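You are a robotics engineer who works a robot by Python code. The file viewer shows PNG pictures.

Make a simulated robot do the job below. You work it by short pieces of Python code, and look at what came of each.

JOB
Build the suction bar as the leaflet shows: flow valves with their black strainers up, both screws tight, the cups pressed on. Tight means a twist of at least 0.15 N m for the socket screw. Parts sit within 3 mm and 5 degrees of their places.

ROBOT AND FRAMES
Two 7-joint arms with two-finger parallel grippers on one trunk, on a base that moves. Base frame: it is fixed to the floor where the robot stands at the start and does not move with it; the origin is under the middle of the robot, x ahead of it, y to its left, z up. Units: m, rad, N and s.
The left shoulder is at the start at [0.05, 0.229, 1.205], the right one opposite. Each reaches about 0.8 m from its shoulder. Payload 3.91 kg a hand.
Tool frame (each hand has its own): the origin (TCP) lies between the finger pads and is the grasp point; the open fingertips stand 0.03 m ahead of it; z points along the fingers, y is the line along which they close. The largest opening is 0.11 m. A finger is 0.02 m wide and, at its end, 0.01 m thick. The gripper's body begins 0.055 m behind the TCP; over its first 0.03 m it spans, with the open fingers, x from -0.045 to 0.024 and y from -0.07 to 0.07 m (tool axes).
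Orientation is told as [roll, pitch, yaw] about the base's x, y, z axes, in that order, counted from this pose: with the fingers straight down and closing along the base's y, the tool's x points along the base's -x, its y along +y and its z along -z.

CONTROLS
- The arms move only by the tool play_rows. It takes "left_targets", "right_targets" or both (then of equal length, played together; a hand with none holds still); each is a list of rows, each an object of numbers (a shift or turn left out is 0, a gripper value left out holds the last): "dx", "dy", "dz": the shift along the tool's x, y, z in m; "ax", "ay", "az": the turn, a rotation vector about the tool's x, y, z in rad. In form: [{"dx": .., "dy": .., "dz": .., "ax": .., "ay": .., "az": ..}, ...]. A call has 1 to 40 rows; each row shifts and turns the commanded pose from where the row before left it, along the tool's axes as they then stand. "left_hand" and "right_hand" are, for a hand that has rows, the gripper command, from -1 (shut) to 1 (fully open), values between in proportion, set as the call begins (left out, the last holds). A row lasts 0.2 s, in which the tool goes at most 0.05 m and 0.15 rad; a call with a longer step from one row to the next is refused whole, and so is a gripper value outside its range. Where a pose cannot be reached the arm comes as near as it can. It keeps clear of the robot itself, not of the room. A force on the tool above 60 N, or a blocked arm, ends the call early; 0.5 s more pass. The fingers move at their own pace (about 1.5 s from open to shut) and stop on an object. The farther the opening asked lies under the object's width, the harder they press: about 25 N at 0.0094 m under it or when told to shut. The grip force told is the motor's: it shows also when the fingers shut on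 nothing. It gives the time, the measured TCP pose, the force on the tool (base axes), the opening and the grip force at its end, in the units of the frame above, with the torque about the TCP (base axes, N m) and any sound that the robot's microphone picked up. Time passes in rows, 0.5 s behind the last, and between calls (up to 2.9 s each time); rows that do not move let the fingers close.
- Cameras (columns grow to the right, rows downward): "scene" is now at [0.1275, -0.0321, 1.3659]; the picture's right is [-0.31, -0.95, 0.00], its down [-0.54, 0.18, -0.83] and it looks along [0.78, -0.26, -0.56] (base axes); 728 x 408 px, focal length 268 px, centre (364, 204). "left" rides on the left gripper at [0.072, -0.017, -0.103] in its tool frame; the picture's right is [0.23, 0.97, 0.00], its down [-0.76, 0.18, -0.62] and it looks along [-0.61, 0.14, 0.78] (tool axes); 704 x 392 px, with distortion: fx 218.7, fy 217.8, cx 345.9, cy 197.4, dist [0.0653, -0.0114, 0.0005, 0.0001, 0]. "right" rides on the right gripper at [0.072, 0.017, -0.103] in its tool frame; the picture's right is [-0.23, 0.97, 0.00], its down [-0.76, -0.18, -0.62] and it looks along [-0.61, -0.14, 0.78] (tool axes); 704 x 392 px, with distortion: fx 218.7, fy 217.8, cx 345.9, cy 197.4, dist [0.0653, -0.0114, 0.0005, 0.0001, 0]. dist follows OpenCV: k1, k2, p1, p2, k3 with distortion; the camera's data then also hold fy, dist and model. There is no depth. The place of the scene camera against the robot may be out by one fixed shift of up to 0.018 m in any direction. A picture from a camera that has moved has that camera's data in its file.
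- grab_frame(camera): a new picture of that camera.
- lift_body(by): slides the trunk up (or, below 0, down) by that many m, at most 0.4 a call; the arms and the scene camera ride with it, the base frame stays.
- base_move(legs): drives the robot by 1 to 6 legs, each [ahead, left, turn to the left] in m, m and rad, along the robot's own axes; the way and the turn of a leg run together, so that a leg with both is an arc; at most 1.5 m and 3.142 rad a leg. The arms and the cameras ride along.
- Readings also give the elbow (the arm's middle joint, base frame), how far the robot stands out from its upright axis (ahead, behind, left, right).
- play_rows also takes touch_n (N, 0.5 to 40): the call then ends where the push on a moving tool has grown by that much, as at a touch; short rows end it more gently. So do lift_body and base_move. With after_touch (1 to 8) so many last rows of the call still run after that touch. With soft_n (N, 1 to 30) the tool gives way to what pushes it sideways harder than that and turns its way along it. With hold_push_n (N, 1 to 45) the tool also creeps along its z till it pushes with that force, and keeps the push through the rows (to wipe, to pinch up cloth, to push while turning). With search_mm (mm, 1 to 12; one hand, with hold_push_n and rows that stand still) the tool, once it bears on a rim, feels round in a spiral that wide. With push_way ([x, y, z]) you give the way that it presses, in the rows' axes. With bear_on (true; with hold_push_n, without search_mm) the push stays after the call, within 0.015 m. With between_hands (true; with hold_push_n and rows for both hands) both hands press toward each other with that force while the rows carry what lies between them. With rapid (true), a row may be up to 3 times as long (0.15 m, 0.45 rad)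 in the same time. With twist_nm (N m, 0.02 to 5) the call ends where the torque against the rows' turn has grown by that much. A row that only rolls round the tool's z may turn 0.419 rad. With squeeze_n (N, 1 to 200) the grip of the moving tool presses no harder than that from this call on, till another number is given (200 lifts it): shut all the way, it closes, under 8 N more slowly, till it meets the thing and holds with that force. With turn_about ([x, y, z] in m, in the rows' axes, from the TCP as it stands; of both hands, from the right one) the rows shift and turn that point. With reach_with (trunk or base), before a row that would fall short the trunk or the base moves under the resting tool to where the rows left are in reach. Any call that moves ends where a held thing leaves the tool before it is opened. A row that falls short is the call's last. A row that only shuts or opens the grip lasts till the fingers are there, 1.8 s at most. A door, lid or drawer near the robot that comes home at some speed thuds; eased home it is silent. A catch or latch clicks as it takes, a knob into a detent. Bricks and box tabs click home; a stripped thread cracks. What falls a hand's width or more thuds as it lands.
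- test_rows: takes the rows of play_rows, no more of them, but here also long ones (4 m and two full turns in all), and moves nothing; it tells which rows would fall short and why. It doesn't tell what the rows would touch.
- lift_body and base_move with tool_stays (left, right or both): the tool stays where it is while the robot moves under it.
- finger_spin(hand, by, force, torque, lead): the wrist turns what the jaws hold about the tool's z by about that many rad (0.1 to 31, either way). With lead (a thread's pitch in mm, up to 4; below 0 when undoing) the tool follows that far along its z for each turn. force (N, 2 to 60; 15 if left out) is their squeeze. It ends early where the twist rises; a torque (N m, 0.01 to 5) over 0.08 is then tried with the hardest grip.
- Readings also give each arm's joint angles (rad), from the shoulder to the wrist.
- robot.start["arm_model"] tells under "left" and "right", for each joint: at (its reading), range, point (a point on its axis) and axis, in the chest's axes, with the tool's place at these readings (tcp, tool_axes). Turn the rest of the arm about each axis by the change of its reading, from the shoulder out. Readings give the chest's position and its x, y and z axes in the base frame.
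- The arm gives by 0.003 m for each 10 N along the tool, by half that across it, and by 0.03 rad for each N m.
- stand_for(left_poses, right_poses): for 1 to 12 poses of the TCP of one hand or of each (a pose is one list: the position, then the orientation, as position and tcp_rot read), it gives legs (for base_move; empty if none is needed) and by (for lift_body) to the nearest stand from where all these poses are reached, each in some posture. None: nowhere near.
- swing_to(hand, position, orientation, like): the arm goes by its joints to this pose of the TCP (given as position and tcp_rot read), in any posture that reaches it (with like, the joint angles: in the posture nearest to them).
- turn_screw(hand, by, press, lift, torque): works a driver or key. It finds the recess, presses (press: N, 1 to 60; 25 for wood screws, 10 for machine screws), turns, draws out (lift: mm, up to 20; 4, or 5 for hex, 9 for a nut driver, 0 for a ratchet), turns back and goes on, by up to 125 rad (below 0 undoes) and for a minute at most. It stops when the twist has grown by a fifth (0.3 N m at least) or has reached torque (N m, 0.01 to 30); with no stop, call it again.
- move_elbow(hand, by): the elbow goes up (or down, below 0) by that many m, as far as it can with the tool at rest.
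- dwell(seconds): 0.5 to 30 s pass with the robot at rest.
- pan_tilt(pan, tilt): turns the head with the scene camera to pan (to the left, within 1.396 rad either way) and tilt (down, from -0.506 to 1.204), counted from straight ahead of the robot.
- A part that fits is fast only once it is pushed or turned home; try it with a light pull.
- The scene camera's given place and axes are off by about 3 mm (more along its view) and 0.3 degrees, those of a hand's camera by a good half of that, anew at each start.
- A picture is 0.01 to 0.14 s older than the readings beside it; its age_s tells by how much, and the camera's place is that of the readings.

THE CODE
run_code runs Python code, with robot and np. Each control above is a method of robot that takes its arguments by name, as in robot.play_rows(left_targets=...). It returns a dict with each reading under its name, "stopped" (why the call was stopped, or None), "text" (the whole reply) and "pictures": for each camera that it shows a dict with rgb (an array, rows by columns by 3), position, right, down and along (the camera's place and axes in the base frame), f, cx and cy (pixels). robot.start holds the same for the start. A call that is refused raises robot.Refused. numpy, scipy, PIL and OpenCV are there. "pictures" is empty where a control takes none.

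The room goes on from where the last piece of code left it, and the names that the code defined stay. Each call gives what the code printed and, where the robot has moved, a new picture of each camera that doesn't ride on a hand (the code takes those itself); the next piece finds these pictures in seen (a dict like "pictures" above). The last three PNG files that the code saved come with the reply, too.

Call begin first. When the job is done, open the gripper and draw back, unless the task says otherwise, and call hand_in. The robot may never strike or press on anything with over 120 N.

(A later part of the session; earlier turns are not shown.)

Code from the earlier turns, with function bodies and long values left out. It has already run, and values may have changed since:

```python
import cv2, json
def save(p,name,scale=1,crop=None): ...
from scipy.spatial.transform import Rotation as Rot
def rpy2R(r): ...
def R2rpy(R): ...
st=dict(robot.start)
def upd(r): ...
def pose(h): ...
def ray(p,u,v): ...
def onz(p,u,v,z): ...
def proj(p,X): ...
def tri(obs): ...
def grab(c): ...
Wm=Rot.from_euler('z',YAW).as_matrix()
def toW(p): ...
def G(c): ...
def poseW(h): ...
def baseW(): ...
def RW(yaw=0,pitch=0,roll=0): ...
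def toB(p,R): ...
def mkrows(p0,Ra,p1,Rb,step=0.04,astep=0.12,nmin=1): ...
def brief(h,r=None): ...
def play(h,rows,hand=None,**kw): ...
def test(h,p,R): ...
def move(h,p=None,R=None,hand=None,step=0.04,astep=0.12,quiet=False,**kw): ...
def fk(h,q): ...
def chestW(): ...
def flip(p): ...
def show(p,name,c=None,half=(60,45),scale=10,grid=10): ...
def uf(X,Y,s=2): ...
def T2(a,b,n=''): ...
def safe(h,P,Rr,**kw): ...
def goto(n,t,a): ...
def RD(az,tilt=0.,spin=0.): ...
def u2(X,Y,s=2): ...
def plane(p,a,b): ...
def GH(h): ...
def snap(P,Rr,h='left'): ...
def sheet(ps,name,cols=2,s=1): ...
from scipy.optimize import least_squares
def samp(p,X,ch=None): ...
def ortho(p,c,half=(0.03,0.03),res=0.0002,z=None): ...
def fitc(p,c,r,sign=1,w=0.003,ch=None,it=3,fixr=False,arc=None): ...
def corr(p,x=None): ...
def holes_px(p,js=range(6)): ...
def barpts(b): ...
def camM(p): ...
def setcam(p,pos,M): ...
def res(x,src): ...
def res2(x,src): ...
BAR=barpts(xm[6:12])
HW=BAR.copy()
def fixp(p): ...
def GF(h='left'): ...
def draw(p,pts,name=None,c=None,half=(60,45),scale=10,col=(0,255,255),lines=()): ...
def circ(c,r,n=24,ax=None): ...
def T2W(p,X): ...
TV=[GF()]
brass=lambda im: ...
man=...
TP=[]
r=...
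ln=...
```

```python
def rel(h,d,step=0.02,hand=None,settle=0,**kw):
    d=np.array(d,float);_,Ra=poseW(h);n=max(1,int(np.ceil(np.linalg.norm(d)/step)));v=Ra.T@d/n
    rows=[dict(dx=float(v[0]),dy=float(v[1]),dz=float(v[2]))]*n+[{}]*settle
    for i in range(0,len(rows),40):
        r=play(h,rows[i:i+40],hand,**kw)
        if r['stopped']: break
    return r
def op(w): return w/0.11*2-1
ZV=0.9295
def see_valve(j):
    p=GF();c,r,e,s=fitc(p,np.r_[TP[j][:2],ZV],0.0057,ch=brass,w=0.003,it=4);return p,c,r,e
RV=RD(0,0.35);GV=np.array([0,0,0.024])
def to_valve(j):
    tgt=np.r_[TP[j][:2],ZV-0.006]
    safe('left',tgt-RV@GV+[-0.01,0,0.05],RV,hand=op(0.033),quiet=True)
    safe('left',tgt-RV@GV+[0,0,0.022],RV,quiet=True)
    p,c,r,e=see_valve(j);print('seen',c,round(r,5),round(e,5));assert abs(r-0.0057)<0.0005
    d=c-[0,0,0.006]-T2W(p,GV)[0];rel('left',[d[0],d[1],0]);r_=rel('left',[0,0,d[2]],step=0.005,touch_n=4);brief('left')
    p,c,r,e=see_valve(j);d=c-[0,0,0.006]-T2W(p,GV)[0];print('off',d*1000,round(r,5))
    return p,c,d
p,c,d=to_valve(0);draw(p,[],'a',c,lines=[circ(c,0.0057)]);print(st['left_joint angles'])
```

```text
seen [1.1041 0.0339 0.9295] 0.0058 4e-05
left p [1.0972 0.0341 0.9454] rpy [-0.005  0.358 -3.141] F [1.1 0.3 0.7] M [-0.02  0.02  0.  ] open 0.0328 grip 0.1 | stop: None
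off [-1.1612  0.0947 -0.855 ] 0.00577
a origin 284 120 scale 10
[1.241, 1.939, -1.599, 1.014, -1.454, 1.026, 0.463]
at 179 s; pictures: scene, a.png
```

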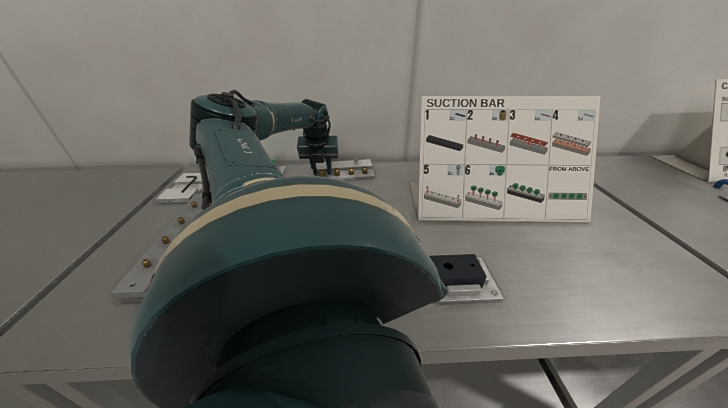

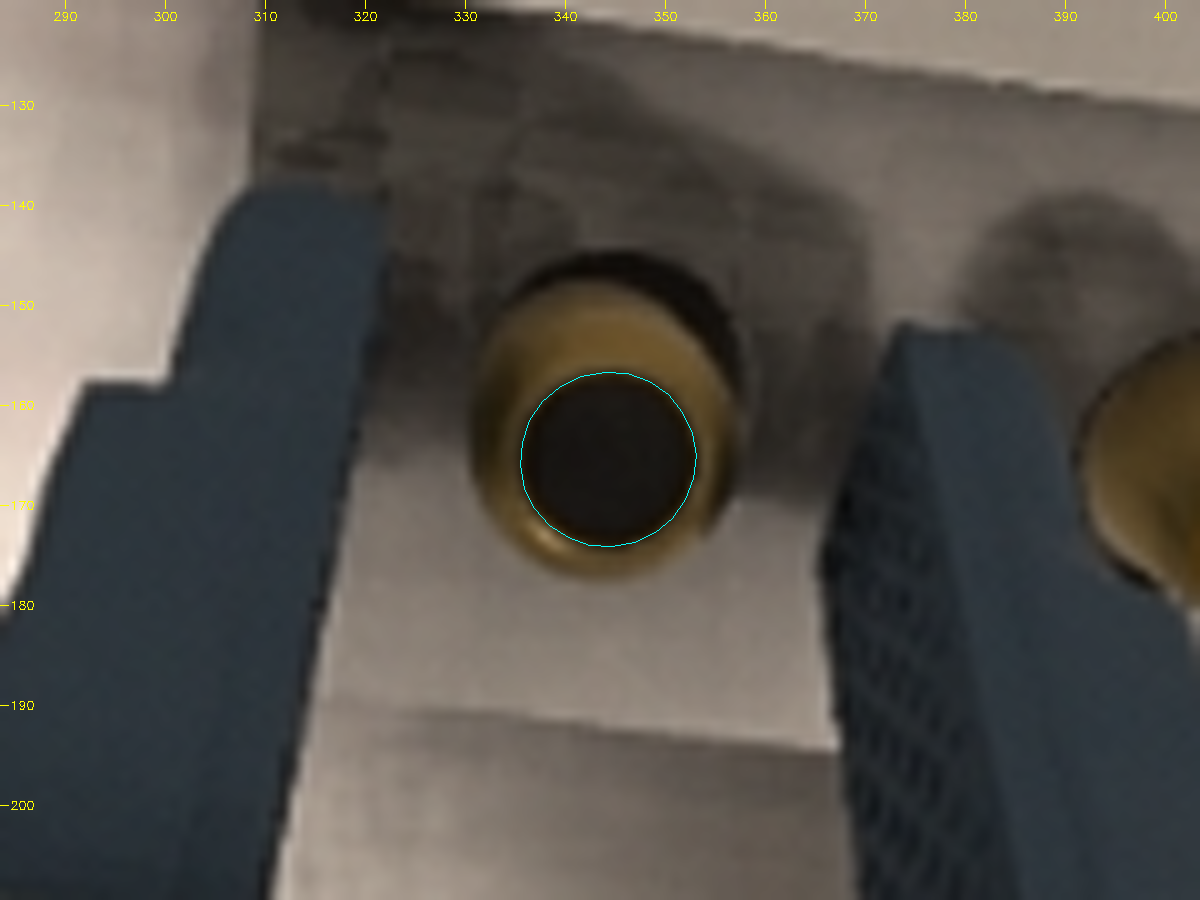

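```python
def grip_valve(j):
    play('left',[{}]*6,hand=-1,squeeze_n=20);brief('left')
    p,c,r,e=see_valve(j);t,Rt=p['T'];top=Rt.T@(c-t);up=Rt.T@[0,0,1.];print('top in tool',top*1000,round(r,5))
    rel('left',[0,0,0.015],step=0.004);rel('left',[-0.01,0,0.05]);brief('left')
    p=GF();t,Rt=p['T'];c2,r,e,s=fitc(p,t+Rt@top,0.0057,ch=brass,w=0.003,it=4);print('after lift',Rt.T@(c2-t)*1000,round(r,5))
    return Rt.T@(c2-t),up,p
vtop,vup,p=grip_valve(0);show(p,'a',(345,165))
```

```text
left p [1.0973 0.0338 0.9454] rpy [-0.006  0.35   3.141] F [ 0.2 -0.6 -0.5] M [-0.   -0.02  0.02] open 0.0167 grip 18.3 | stop: None
top in tool [ 1.3136  0.2774 17.615 ] 0.00573
left p [1.0915 0.0339 0.9934] rpy [-0.007  0.349  3.139] F [-0.8  0.2 -0.5] M [ 0.02 -0.    0.  ] open 0.0 grip 13.1 | stop: stopped in row 3 (left hand): the held thing left the tool; the commanded pose is now the measured one
after lift [ 1.7905  1.2001 17.7825] 0.0058
a origin 285 120 scale 10
at 183 s; pictures: scene, a.png
```

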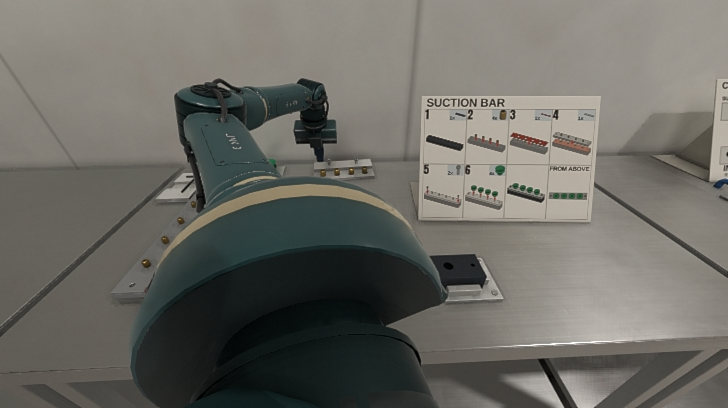

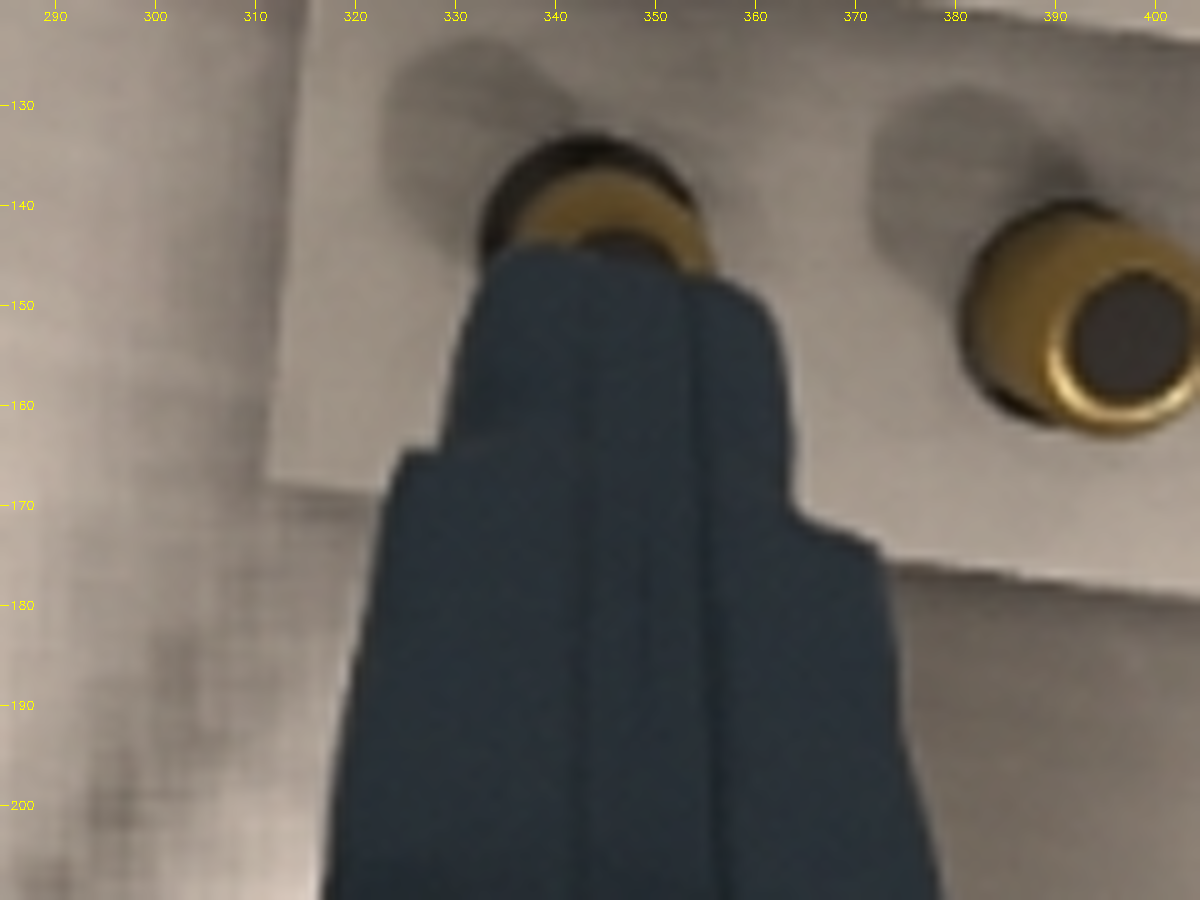

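```python
print(st['text'])
safe('left',[1.04,-0.03,0.97],RD(0,0.8),hand=op(0.033));play('left',[{}]*2)
p=GF();draw(p,[],'a',[1.14,-0.03,0.93],(110,65),6,lines=ln)
```

```text
clock: 182.8
left_position: [1.0313, -0.359, 0.9934]
left_tcp_rot: [-0.007, 0.349, 2.773]
left_ft_force: [-0.7, 0.5, -0.5]
left_moment: [0.02, -0.01, 0.0]
left_opening: 0.0
left_gripper_force: 13.1
left_joint angles: [1.183, 1.988, -1.422, 1.056, -1.496, 1.154, 0.464]
left_elbow: [0.7459, -0.1391, 1.1968]
right_position: [-0.113, -0.3321, 1.0686]
right_tcp_rot: [-0.004, 0.005, -2.224]
right_ft_force: [-1.0, -0.1, 0.1]
right_moment: [0.0, 0.03, -0.04]
right_opening: 0.11
right_gripper_force: 0.0
right_joint angles: [1.021, 1.346, -0.517, 2.414, -1.243, 2.0, -1.562]
right_elbow: [-0.3177, -0.151, 1.1283]
left joints allow a turn about the tool's z of: [3.316, -2.443]
trunk travel left (down, up): [-0.375, 0.128]
robot x, y, heading: [0.2221, -0.1099, -1.722]
stands out: [0.319, 0.295, 0.893, 0.597]
chest position: [0.2241, -0.1078, 1.1556]
chest axes: [[-0.1498, -0.9887, -0.0004], [0.9887, -0.1498, -0.0003], [0.0003, -0.0004, 1.0]]
head pan, tilt: [1.3, 0.602]
stopped in row 3 (left hand): the held thing left the tool; the commanded pose is now the measured one
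left p [ 1.0387 -0.0302  0.9708] rpy [ 0.     0.806 -3.136] F [ 0.6 -0.7  0.1] M [ 0.03  0.   -0.01] open 0.0332 grip 0.1 | stop: None
a origin 246 7 scale 6
at 185 s; pictures: scene, a.png
```

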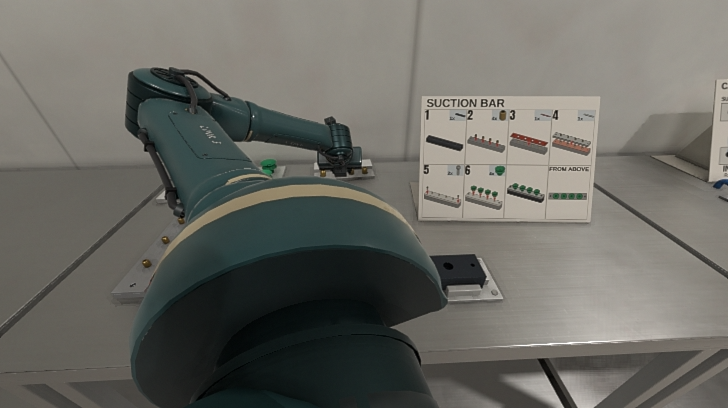

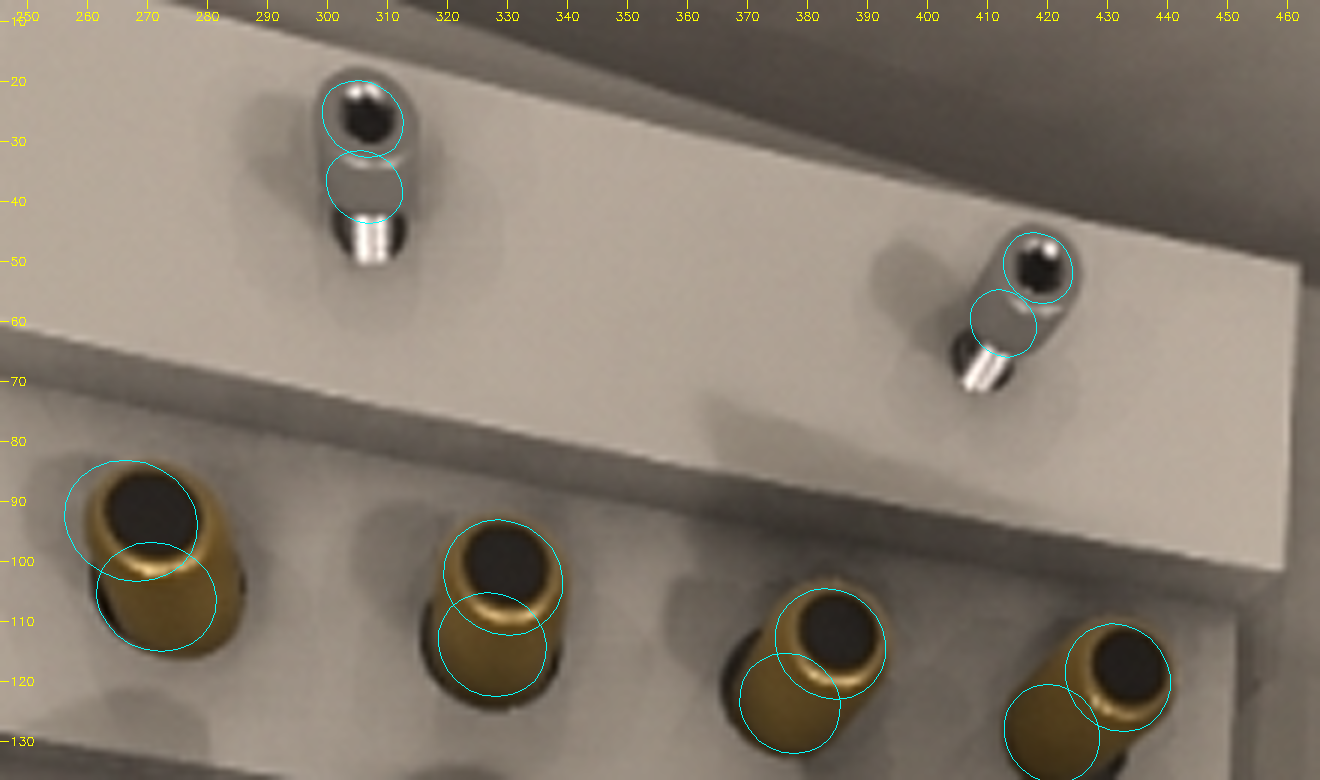

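```python
TP[0]=TP[0]+[0.0005,-0.0023,0]
safe('left',[1.06,0.0,1.0],RD(0,0.45),quiet=True)
p,c,d=to_valve(0)
rel('left',[d[0],d[1],0])
r=rel('left',[0,0,-0.012],step=0.001,touch_n=2.5);brief('left');print(r['text'].split('\n')[-1])
p,c,r_,e=see_valve(0);print(p['T'][0],c,r_,T2W(p,[[-0.01,0,0.03],[0,0,0.03]]))
show(p,'a',(345,165))
```

```text
seen [1.104  0.0311 0.9295] 0.00577 8e-05
left p [1.0975 0.03   0.9456] rpy [-0.002  0.354 -3.139] F [-0.3  0.2  0.3] M [0.01 0.01 0.  ] open 0.0332 grip 0.0 | stop: None
off [-0.4821  0.2597 -0.6599] 0.00579
left p [1.0966 0.0319 0.942 ] rpy [-0.002  0.354 -3.139] F [-0.1 -0.3  0.9] M [-0.01 -0.03 -0.01] open 0.0332 grip 0.1 | stop: stopped in row 8 (left hand): the force on the tool changed by as much as was asked; the commanded pose now lies on the row's line, as far along as the tool got
stopped in row 8 (left hand): the force on the tool changed by as much as was asked; the commanded pose now lies on the row's line, as far along as the tool got
[1.0965 0.0315 0.941 ] [1.105  0.0312 0.9295] 0.005713692941465276 [[1.0975 0.0316 0.9094]
 [1.1069 0.0316 0.9129]]
a origin 285 120 scale 10
at 192 s; pictures: scene, a.png
```

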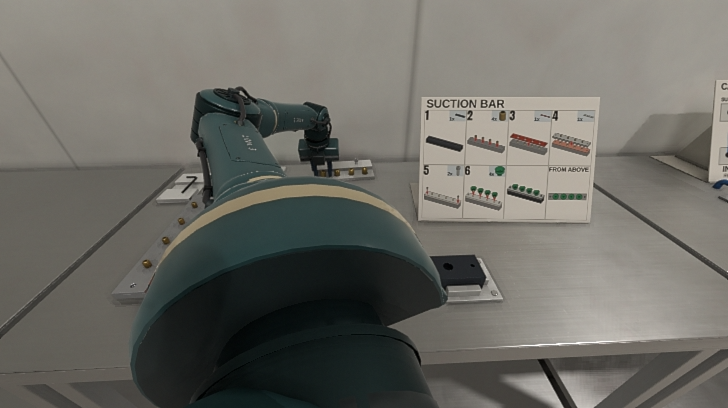

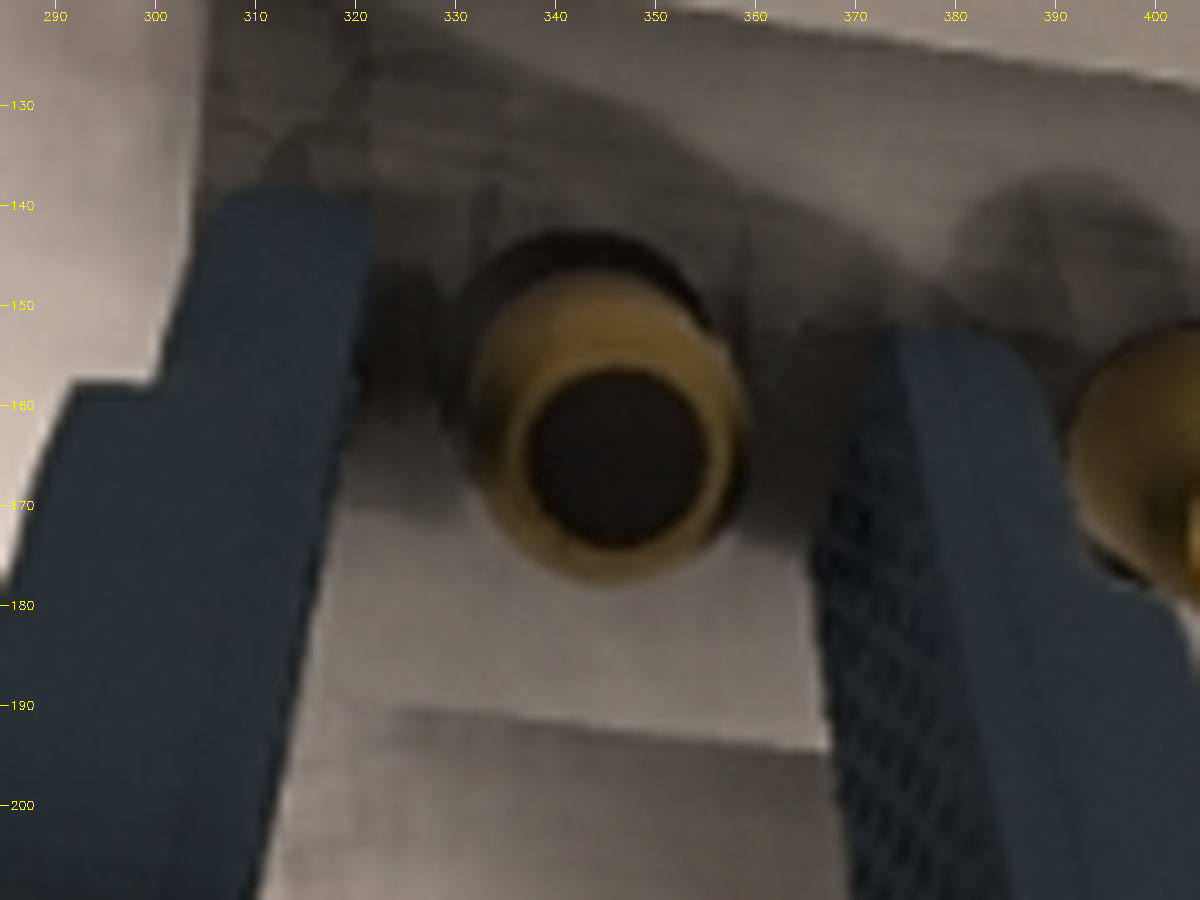

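```python
rel('left',[0,0,0.0015])
play('left',[{}]*8,hand=-1,squeeze_n=20);brief('left')
ps=[GF()]
for k in range(7):
    rel('left',[0,0,0.002],settle=2);brief('left');ps.append(GF())
    if st['left_opening']<0.012: break
sheet([cv2.resize(p['rgb'][120:210,300:390],None,fx=4,fy=4,interpolation=cv2.INTER_CUBIC) for p in ps],'a',4)
```

```text
left p [1.0965 0.0313 0.9419] rpy [-0.004  0.354 -3.139] F [ 0.4 -0.2  1.1] M [ 0.01  0.   -0.01] open 0.0168 grip 16.6 | stop: None
left p [1.0965 0.0304 0.945 ] rpy [-0.002  0.354 -3.139] F [-0.9 -0.5 -0.4] M [0.   0.02 0.01] open 0.0168 grip 16.9 | stop: None
left p [1.0975 0.0306 0.9467] rpy [-0.002  0.354 -3.139] F [ 0.7 -0.5 -0.1] M [ 0.01  0.04 -0.01] open 0.0168 grip 17.0 | stop: None
left p [1.0974 0.0319 0.949 ] rpy [-0.002  0.354 -3.139] F [ 0.2  0.8 -0.3] M [-0.   -0.02  0.  ] open 0.0168 grip 17.0 | stop: None
left p [1.0972 0.0297 0.9497] rpy [-0.004  0.354 -3.139] F [ 0.1  0.3 -1.5] M [0.01 0.03 0.01] open 0.0168 grip 16.5 | stop: None
left p [1.0966 0.0313 0.9532] rpy [-0.004  0.354 -3.139] F [ 0.6 -1.  -0.3] M [ 0.01 -0.04  0.  ] open 0.0168 grip 16.8 | stop: None
left p [1.0972 0.0311 0.9549] rpy [-0.002  0.354 -3.139] F [ 0.5 -0.8  0.3] M [-0.03  0.06 -0.01] open 0.0168 grip 16.3 | stop: None
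left p [1.0961 0.0316 0.9558] rpy [-0.004  0.354 -3.139] F [-0.4  0.4  0.5] M [ 0.    0.05 -0.02] open 0.0168 grip 16.7 | stop: None
at 199 s; pictures: scene, a.png
```

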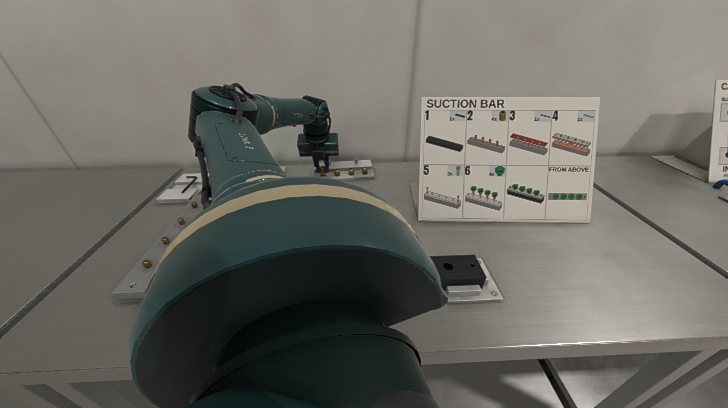

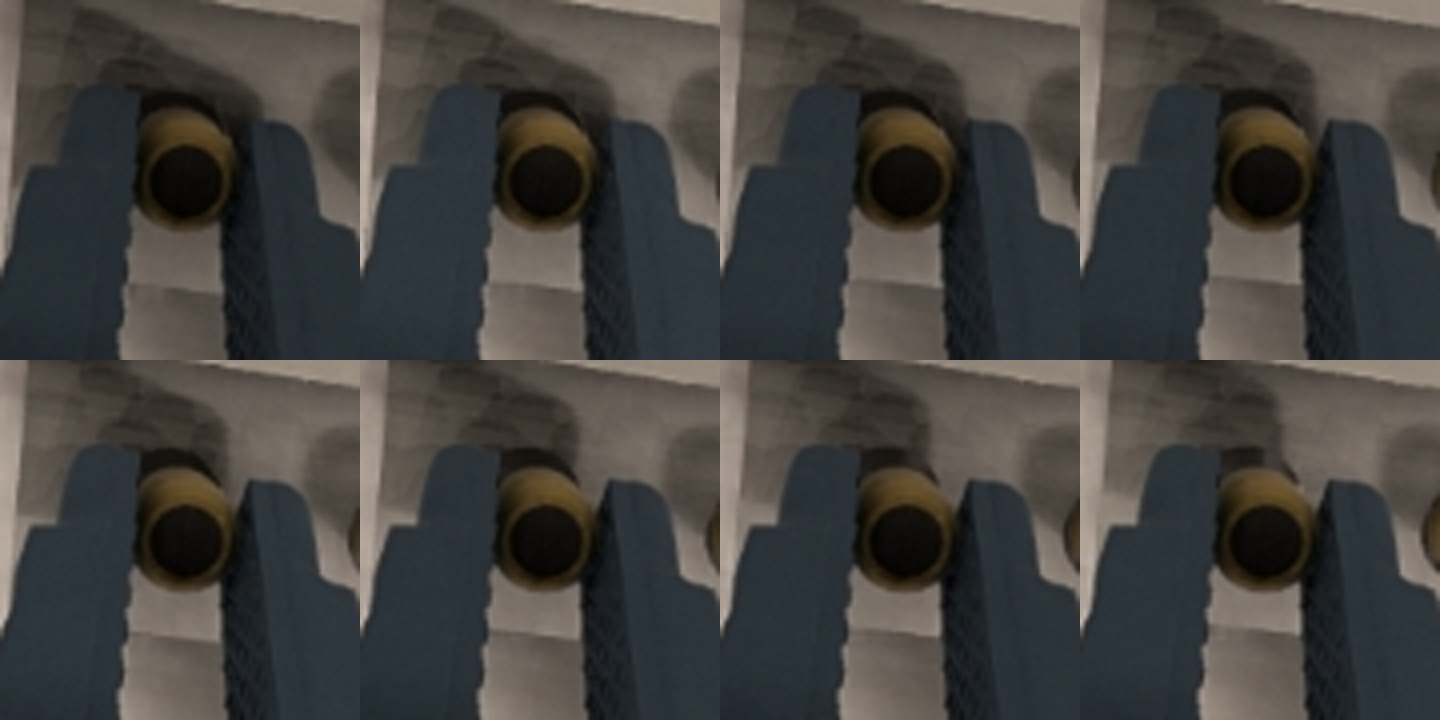

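```python
ps=[]
for k in range(4):
    rel('left',[0,0,0.008],step=0.002,settle=1);brief('left');ps.append(GF())
    if st['left_opening']<0.012: break
sheet([cv2.resize(p['rgb'][120:210,300:390],None,fx=4,fy=4,interpolation=cv2.INTER_CUBIC) for p in ps],'a',4)
s=G('scene');show(s,'b',poseW('left')[0],(40,30),14)
```

```text
left p [1.0967 0.0305 0.966 ] rpy [-0.004  0.354 -3.139] F [-0.1 -0.1  0.1] M [-0.03  0.01  0.01] open 0.0168 grip 16.8 | stop: None
left p [1.0967 0.0317 0.9728] rpy [-0.002  0.354 -3.139] F [ 1.  -0.9  0. ] M [ 0.   -0.03  0.03] open 0.0168 grip 16.8 | stop: None
left p [1.0957 0.0312 0.9808] rpy [-0.002  0.354 -3.139] F [ 0.1 -0.4  0.3] M [ 0.04  0.01 -0.01] open 0.0168 grip 17.0 | stop: None
left p [1.0967 0.0329 0.9885] rpy [-0.002  0.354 -3.139] F [-0.5  0.4 -0.4] M [0.01 0.03 0.  ] open 0.0168 grip 16.9 | stop: None
b origin 280 125 scale 14
at 204 s; pictures: scene, a.png, b.png
```

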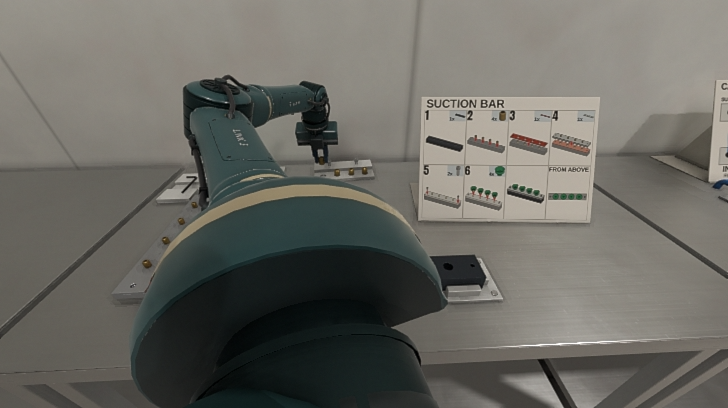

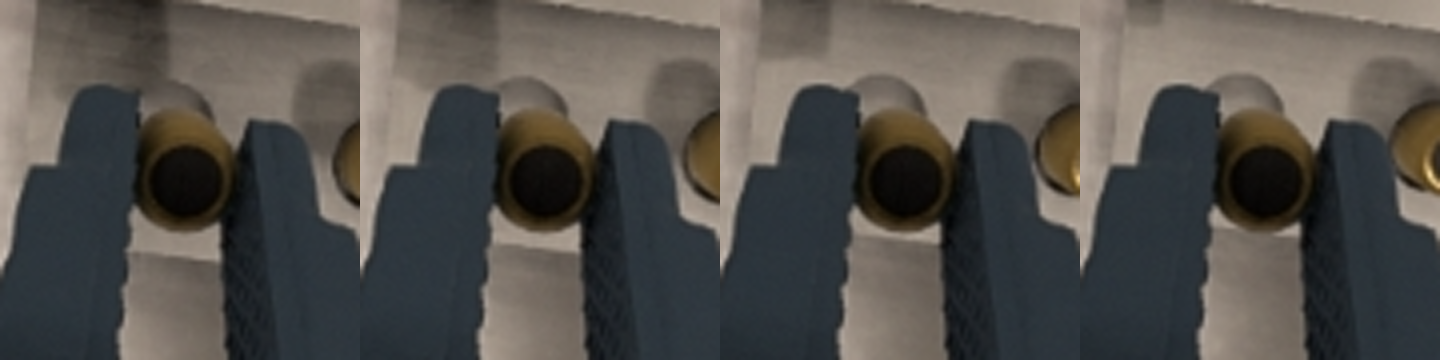

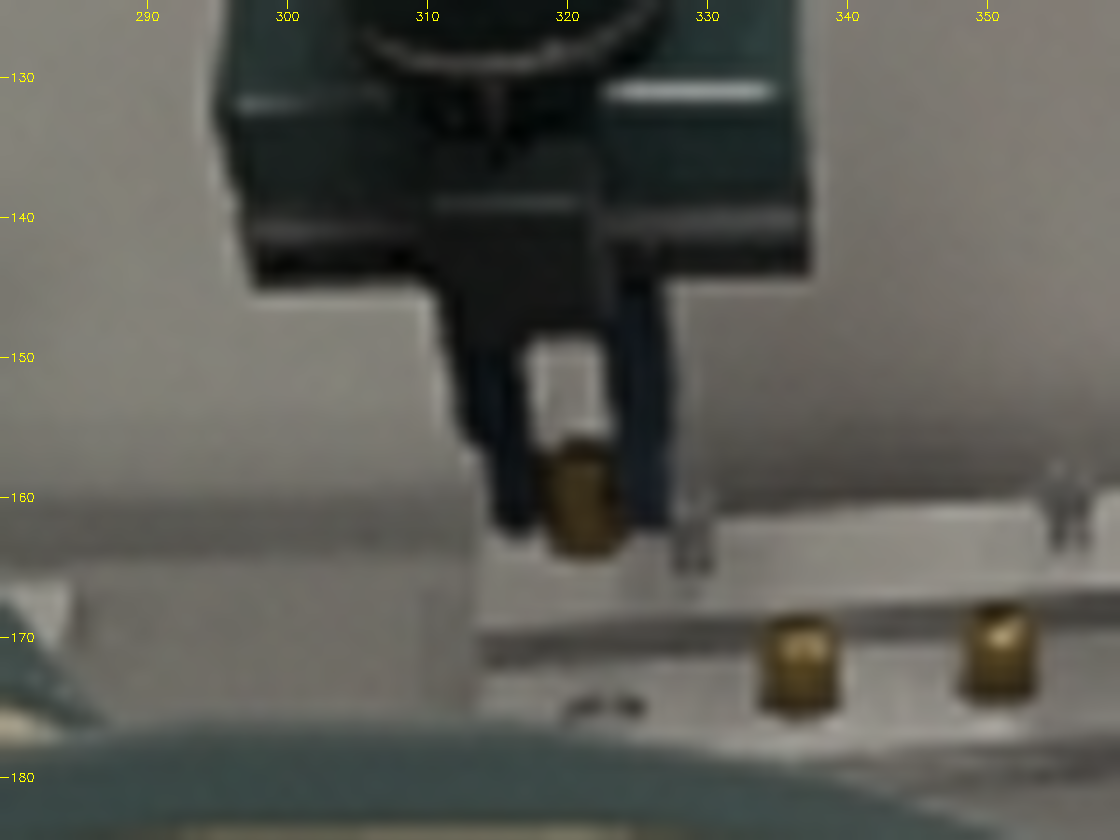

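```python
def held_valve(p,top):
    t,Rt=p['T'];c2,r,e,s=fitc(p,t+Rt@top,0.0057,ch=brass,w=0.003,it=4);return Rt.T@(c2-t),r,e
p=ps[0];t0,Rt0=GF()['T']
vup=RV.T@[0,0,1.]
vtop=np.array([0.002,0,0.0142]);vtop,r,e=held_valve(GF(),vtop);print(vtop*1000,r,e)
safe('left',[0.9,-0.05,1.03],RV,step=0.012)
goto(0.06,-0.1,-1.35)
brief('left');print(held_valve(GF(),vtop))
safe('left',BAR[4]+[0,0,0.05]-RV@vtop,RV,step=0.012)
p=GF();print(held_valve(p,vtop));save(p,'a',2);print(holes_px(p),st['left_joint angles'])
```

```text
[ 3.6226  0.3836 14.7955] 0.0057170280977623025 4.121634827077567e-05
left p [ 0.8989 -0.0497  1.0302] rpy [0.006 0.354 3.139] F [ 0.3  1.  -0.1] M [-0.03  0.04 -0.01] open 0.0168 grip 16.7 | stop: None
base [ 0.0565 -0.0963 -1.354 ] None 210.8
left p [ 0.7115 -0.1265  1.0301] rpy [ 0.008  0.353 -3.141] F [0.1 0.  0.2] M [ 0.01  0.01 -0.03] open 0.0168 grip 16.9 | stop: None
(array([0.0035, 0.0004, 0.0148]), np.float64(0.005762449928532607), 4.280732504437874e-05)
left p [ 0.6748 -0.2311  1.0045] rpy [-0.002  0.353  3.14 ] F [-0.6  0.6 -0.9] M [-0.02 -0.02 -0.01] open 0.0168 grip 16.8 | stop: None
(array([0.0035, 0.0004, 0.0148]), np.float64(0.005783499259927303), 7.702719799633669e-05)
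{1: array([50.8548, 87.7172]), 2: array([165.2057, 114.1736]), 3: array([260.7712, 136.1749]), 5: array([393.829 , 165.6295])} [0.859, 2.073, -1.014, 2.084, -1.695, 1.307, 1.517]
at 213 s; pictures: scene, a.png
```

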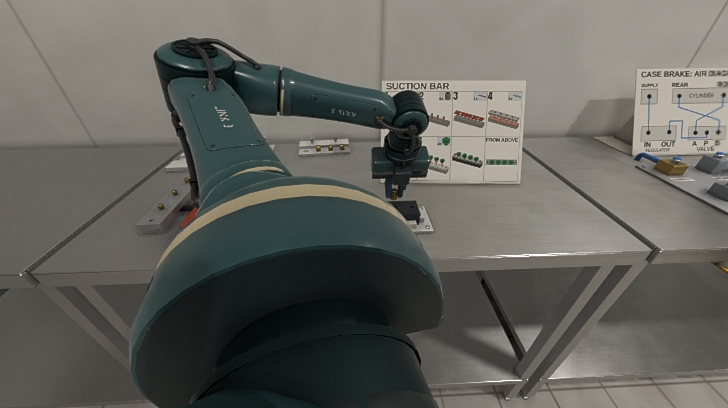

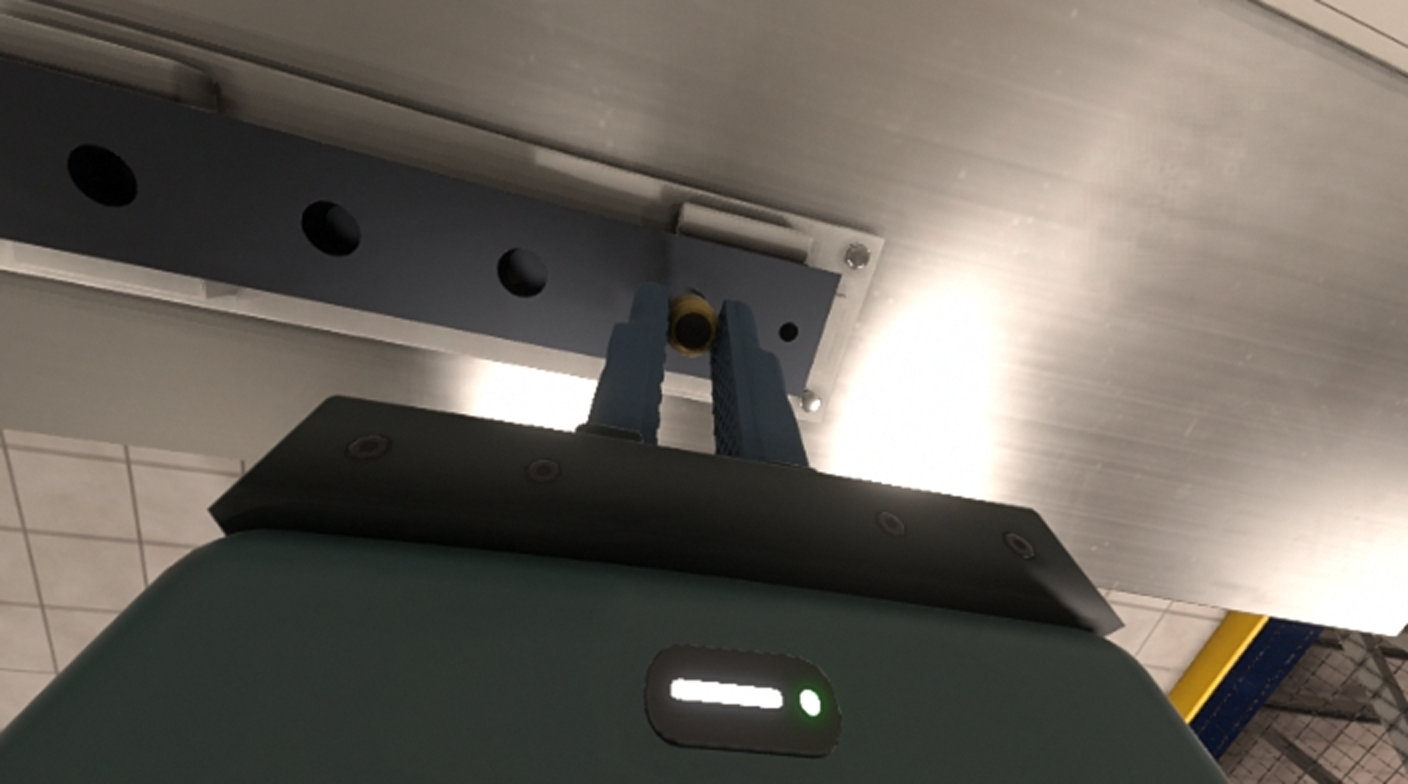

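```python
def refine(p,pts,uvs,sp=0.0007,sr=0.001,spx=0.1):
    "refine camera and tool pose from known points"
    pts=np.array(pts);uvs=np.array(uvs);M=camM(p);t,Rt=p['T']
    def mk(x):
        dR=Rot.from_rotvec(x[3:]).as_matrix();q=setcam(p,t+x[:3]+dR@(p['position']-t),dR@M);q['T']=(t+x[:3],dR@Rt);return q
    o=least_squares(lambda x:np.r_[(proj(mk(x),pts)-uvs).ravel()/spx,x[:3]/sp,x[3:]/sr],np.zeros(6),x_scale=0.001,loss='soft_l1',f_scale=2)
    q=mk(o.x);q['shift']=o.x;q['err']=float(np.abs(proj(q,pts)-uvs).max());return q
def holes_px(p,js=range(6)):
    out={}
    for j in js:
        uv=proj(p,HW[j])[0]
        if not(15<uv[0]<688 and 12<uv[1]<230): continue
        r0=0.004 if j in(0,5) else 0.00925
        c,r,e,s=fitc(p,HW[j],r0,w=0.003,it=4)
        if e<0.00015 and abs(r-r0)<0.0004: out[j]=proj(p,c)[0]
    return out
def locbar(js):
    p=GF();ob=holes_px(p,js);assert len(ob)>=2,ob
    q=refine(p,[HW[j] for j in ob],list(ob.values()));q['n']=list(ob);return q
def servo_valve(k,js,hgt,tol=0.00025):
    for it in range(5):
        q=locbar(js);top,r,e=held_valve(q,vtop);w=T2W(q,top)[0];d=BAR[k]+[0,0,hgt]-w
        print(q['n'],'shift',(q['shift']*1000).round(1),'err',round(q['err'],2),'d',(d*1000).round(2))
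        if np.hypot(d[0],d[1])<tol and abs(d[2])<0.001: break
        rel('left',d,step=0.005,settle=1)
    return q
q=servo_valve(4,[0,1,2,3,5],0.029)
```

```text
[1, 2, 3, 5] shift [ 0.2  0.3  0.1  0.3 -0.  -1. ] err 0.04 d [ -0.03  -0.65 -21.24]
[2, 3, 5] shift [-0.1 -0.5 -0.5 -0.1  0.  -0.6] err 0.03 d [-0.2  -0.5   0.72]
[2, 3, 5] shift [-0.1 -0.3 -0.3 -0.5  0.  -0.4] err 0.05 d [ 0.02  0.55 -0.26]
[2, 3, 5] shift [-0.5  0.7 -1.1 -0.3  0.1 -0.3] err 0.03 d [-0.04 -0.39 -0.16]
[2, 3, 5] shift [-0.5  0.7 -1.  -0.5  0.1 -0.2] err 0.07 d [-0.1  -0.4  -0.11]
at 217 s; pictures: scene
```

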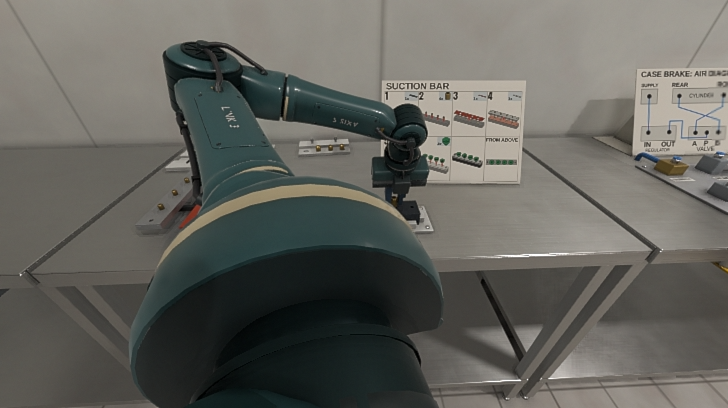

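```python
r=rel('left',[0,0,-0.013],step=0.001,touch_n=2.5);brief('left')
q=locbar([0,1,2,3,5]);top,r_,e=held_valve(q,vtop);print(top*1000,(T2W(q,top)[0]-BAR[4])*1000,'tip',T2W(q,[-0.01,0,0.03])[0][2]-BAR[4][2])
show(q,'a',(345,165))
```

```text
left p [ 0.6745 -0.2317  0.9778] rpy [-0.005  0.356  3.138] F [-0.1  0.7  0.3] M [0.01 0.01 0.03] open 0.0168 grip 17.0 | stop: stopped in row 8 (left hand): the force on the tool changed by as much as was asked; the commanded pose now lies on the row's line, as far along as the tool got
[ 3.5429  0.3781 14.7661] [ 0.3    -0.3746 22.3057] tip 0.0033204323663245106
a origin 285 120 scale 10
at 219 s; pictures: scene, a.png
```

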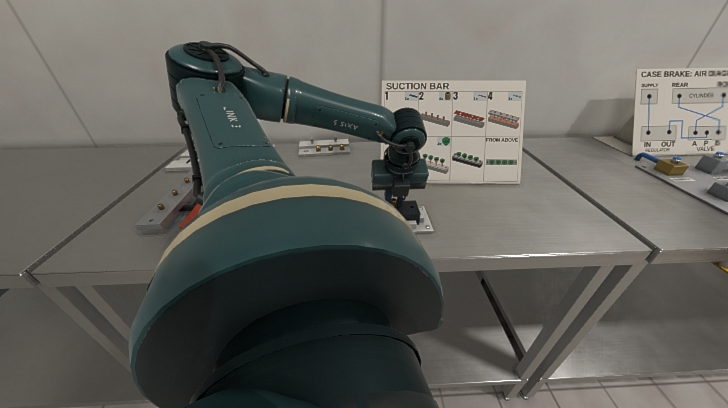

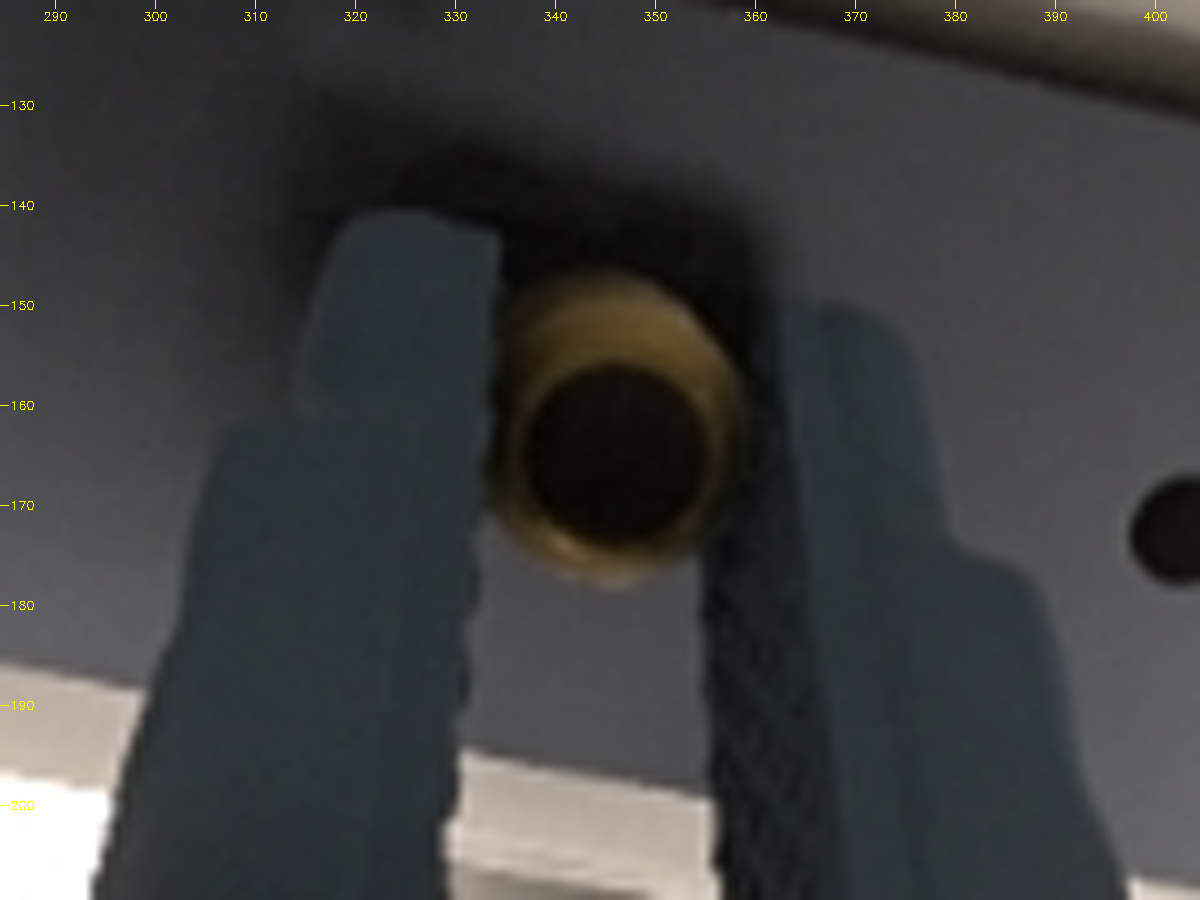

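```python
def vstate(k,js):
    q=locbar(js);top,r_,e=held_valve(q,vtop);print('top in tool',(top*1000).round(2),'vs hole',((T2W(q,top)[0]-BAR[k])*1000).round(2),'tip',round(1000*(T2W(q,[-0.01,0,0.03])[0][2]-BAR[k][2]),2));return q
rel('left',[-0.0003,0.0004,0],settle=2);brief('left')
for k in range(5):
    rel('left',[0,0,-0.001],settle=3);brief('left');q=vstate(4,[0,1,2,3,5])
    if st['left_ft_force'][2]>4: break
```

```text
left p [ 0.6745 -0.2317  0.9779] rpy [-0.005  0.356  3.14 ] F [-0.6 -0.1 -0.1] M [ 0.02  0.01 -0.01] open 0.0168 grip 16.7 | stop: None
left p [ 0.6745 -0.2317  0.9779] rpy [-0.005  0.356  3.14 ] F [0.5 0.5 0.3] M [-0.02 -0.01  0.01] open 0.0168 grip 16.4 | stop: None
top in tool [ 3.57  0.35 14.78] vs hole [ 0.37 -0.32 22.41] tip 3.42
left p [ 0.6739 -0.2321  0.9755] rpy [-0.005  0.356  3.14 ] F [ 0.4 -0.1 -0.2] M [ 0.02  0.01 -0.03] open 0.0168 grip 16.5 | stop: None
top in tool [ 3.56  0.38 14.77] vs hole [ 0.34 -0.28 20.82] tip 1.83
left p [ 0.673  -0.2312  0.9751] rpy [-0.005  0.356  3.14 ] F [ 0.1  0.4 -1. ] M [-0.01  0.02  0.  ] open 0.0168 grip 16.4 | stop: None
top in tool [ 3.55  0.39 14.77] vs hole [ 0.31 -0.36 19.79] tip 0.79
left p [ 0.6733 -0.2318  0.9731] rpy [-0.005  0.356  3.14 ] F [-0.  -0.5 -1.1] M [ 0.04  0.05 -0.01] open 0.0168 grip 16.6 | stop: None
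top in tool [ 3.56  0.38 14.77] vs hole [ 0.32 -0.3  18.58] tip -0.41
left p [ 0.6733 -0.2318  0.9727] rpy [-0.003  0.356  3.14 ] F [ 2.1 -0.5  1.6] M [-0.02 -0.03  0.01] open 0.0168 grip 16.8 | stop: None
top in tool [ 3.55  0.39 14.77] vs hole [ 0.29 -0.31 18.21] tip -0.78
at 224 s; pictures: scene
```

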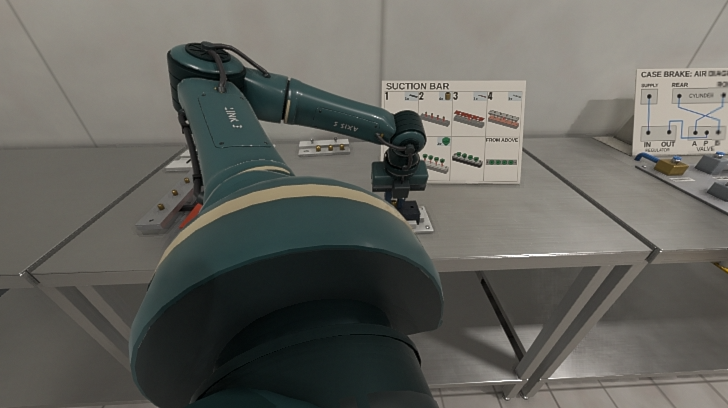

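```python
rel('left',[0,0,0.0008])
play('left',[{}]*4,hand=op(0.033));brief('left');print(st['text'].split('\n')[-1])
rel('left',[0,0,0.03],step=0.008)
safe('left',BAR[4]+[-0.05,0,0.06],RD(0,0.7))
q=locbar([0,1,2,3,5]);show(q,'a',BAR[4],(40,30),14)
```

```text
left p [ 0.6733 -0.2317  0.9728] rpy [-0.005  0.356  3.14 ] F [ 0.7  0.2 -0.3] M [-0.    0.01  0.03] open 0.0331 grip 0.1 | stop: None
head pan, tilt: [1.3, 0.602]
left p [ 0.6325 -0.2323  1.0008] rpy [-0.001  0.694  3.14 ] F [-0.5  0.9  0.6] M [-0.01  0.01 -0.02] open 0.0331 grip 0.0 | stop: None
a origin 304 101 scale 14
at 228 s; pictures: scene, a.png
```

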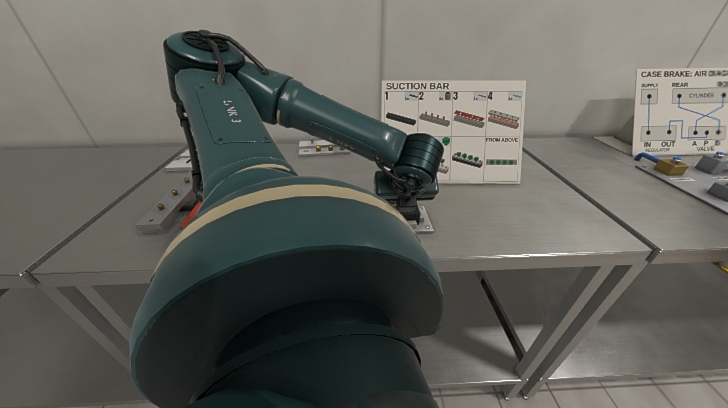

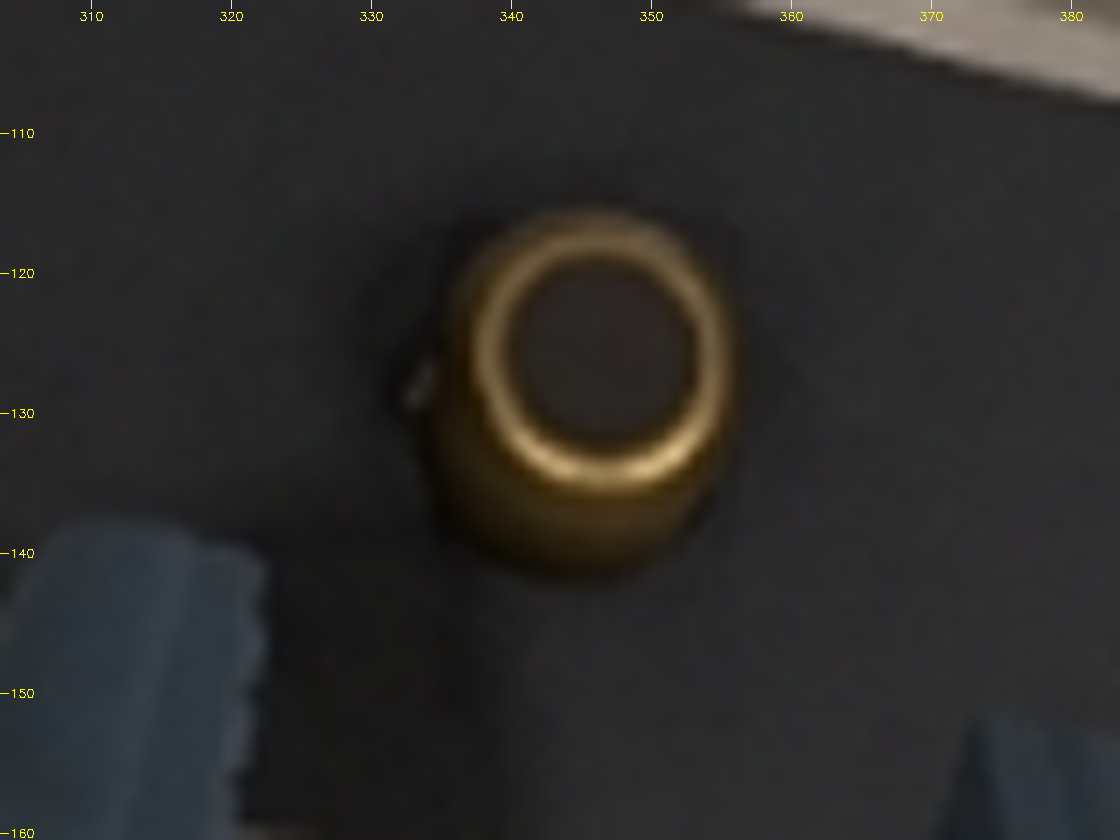

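```python
def valve_h(q,k):
    best=None
    for h in np.arange(0,0.02,0.002):
        c,r,e,s=fitc(q,BAR[k]+[0,0,h],0.0057,ch=brass,w=0.002,it=3);d=np.linalg.norm((c-BAR[k])[:2])
        if abs(r-0.0057)<0.0006 and(best is None or d<best[0]): best=(d,c)
    o_,dd=ray(q,*proj(q,best[1])[0]);s=((BAR[k]-o_)[:2]@dd[:2])/(dd[:2]@dd[:2]);return (o_+s*dd-BAR[k])*1000
print(valve_h(q,4))
safe('left',[0.72,-0.28,1.08],RD(-0.3,1.0),hand=1)
print(test('left',[0.83,-0.36,1.03],RD(-0.2,1.6)))
```

```text
[-0.0208 -0.0852 13.4464]
left p [ 0.7195 -0.2815  1.0823] rpy [0.    0.997 2.848] F [ 0.4 -0.2 -0.5] M [ 0.03 -0.01  0.03] open 0.1096 grip 0.0 | stop: None
every row is in reach
at 229 s; pictures: scene
```

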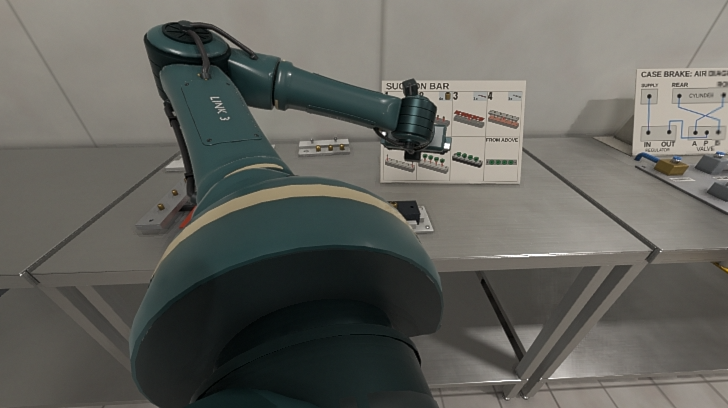

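```python
safe('left',[0.84,-0.44,1.07],RD(-0.25,1.65))
p=GF();save(p,'a',3,(120,0,600,230))
safe('left',[0.80,-0.42,1.02],RD(-0.2,1.35))
p=GF();save(p,'b',3,(120,0,600,230))
safe('left',[0.68,-0.2,1.06],RD(0,0.5))
```

```text
left p [ 0.841  -0.438   1.0694] rpy [ 3.109  1.492 -0.288] F [-0.3  0.2  0.4] M [-0.01  0.01  0.  ] open 0.1096 grip 0.1 | stop: None
left p [ 0.7991 -0.4201  1.0198] rpy [-0.024  1.354  2.915] F [0.  0.  1.2] M [0.01 0.01 0.01] open 0.1096 grip 0.2 | stop: None
left p [ 0.6786 -0.2027  1.0592] rpy [ 0.007  0.498 -3.133] F [-0.5  0.2 -0.5] M [ 0.02 -0.02  0.01] open 0.1096 grip 0.0 | stop: None
at 235 s; pictures: scene, a.png, b.png
```

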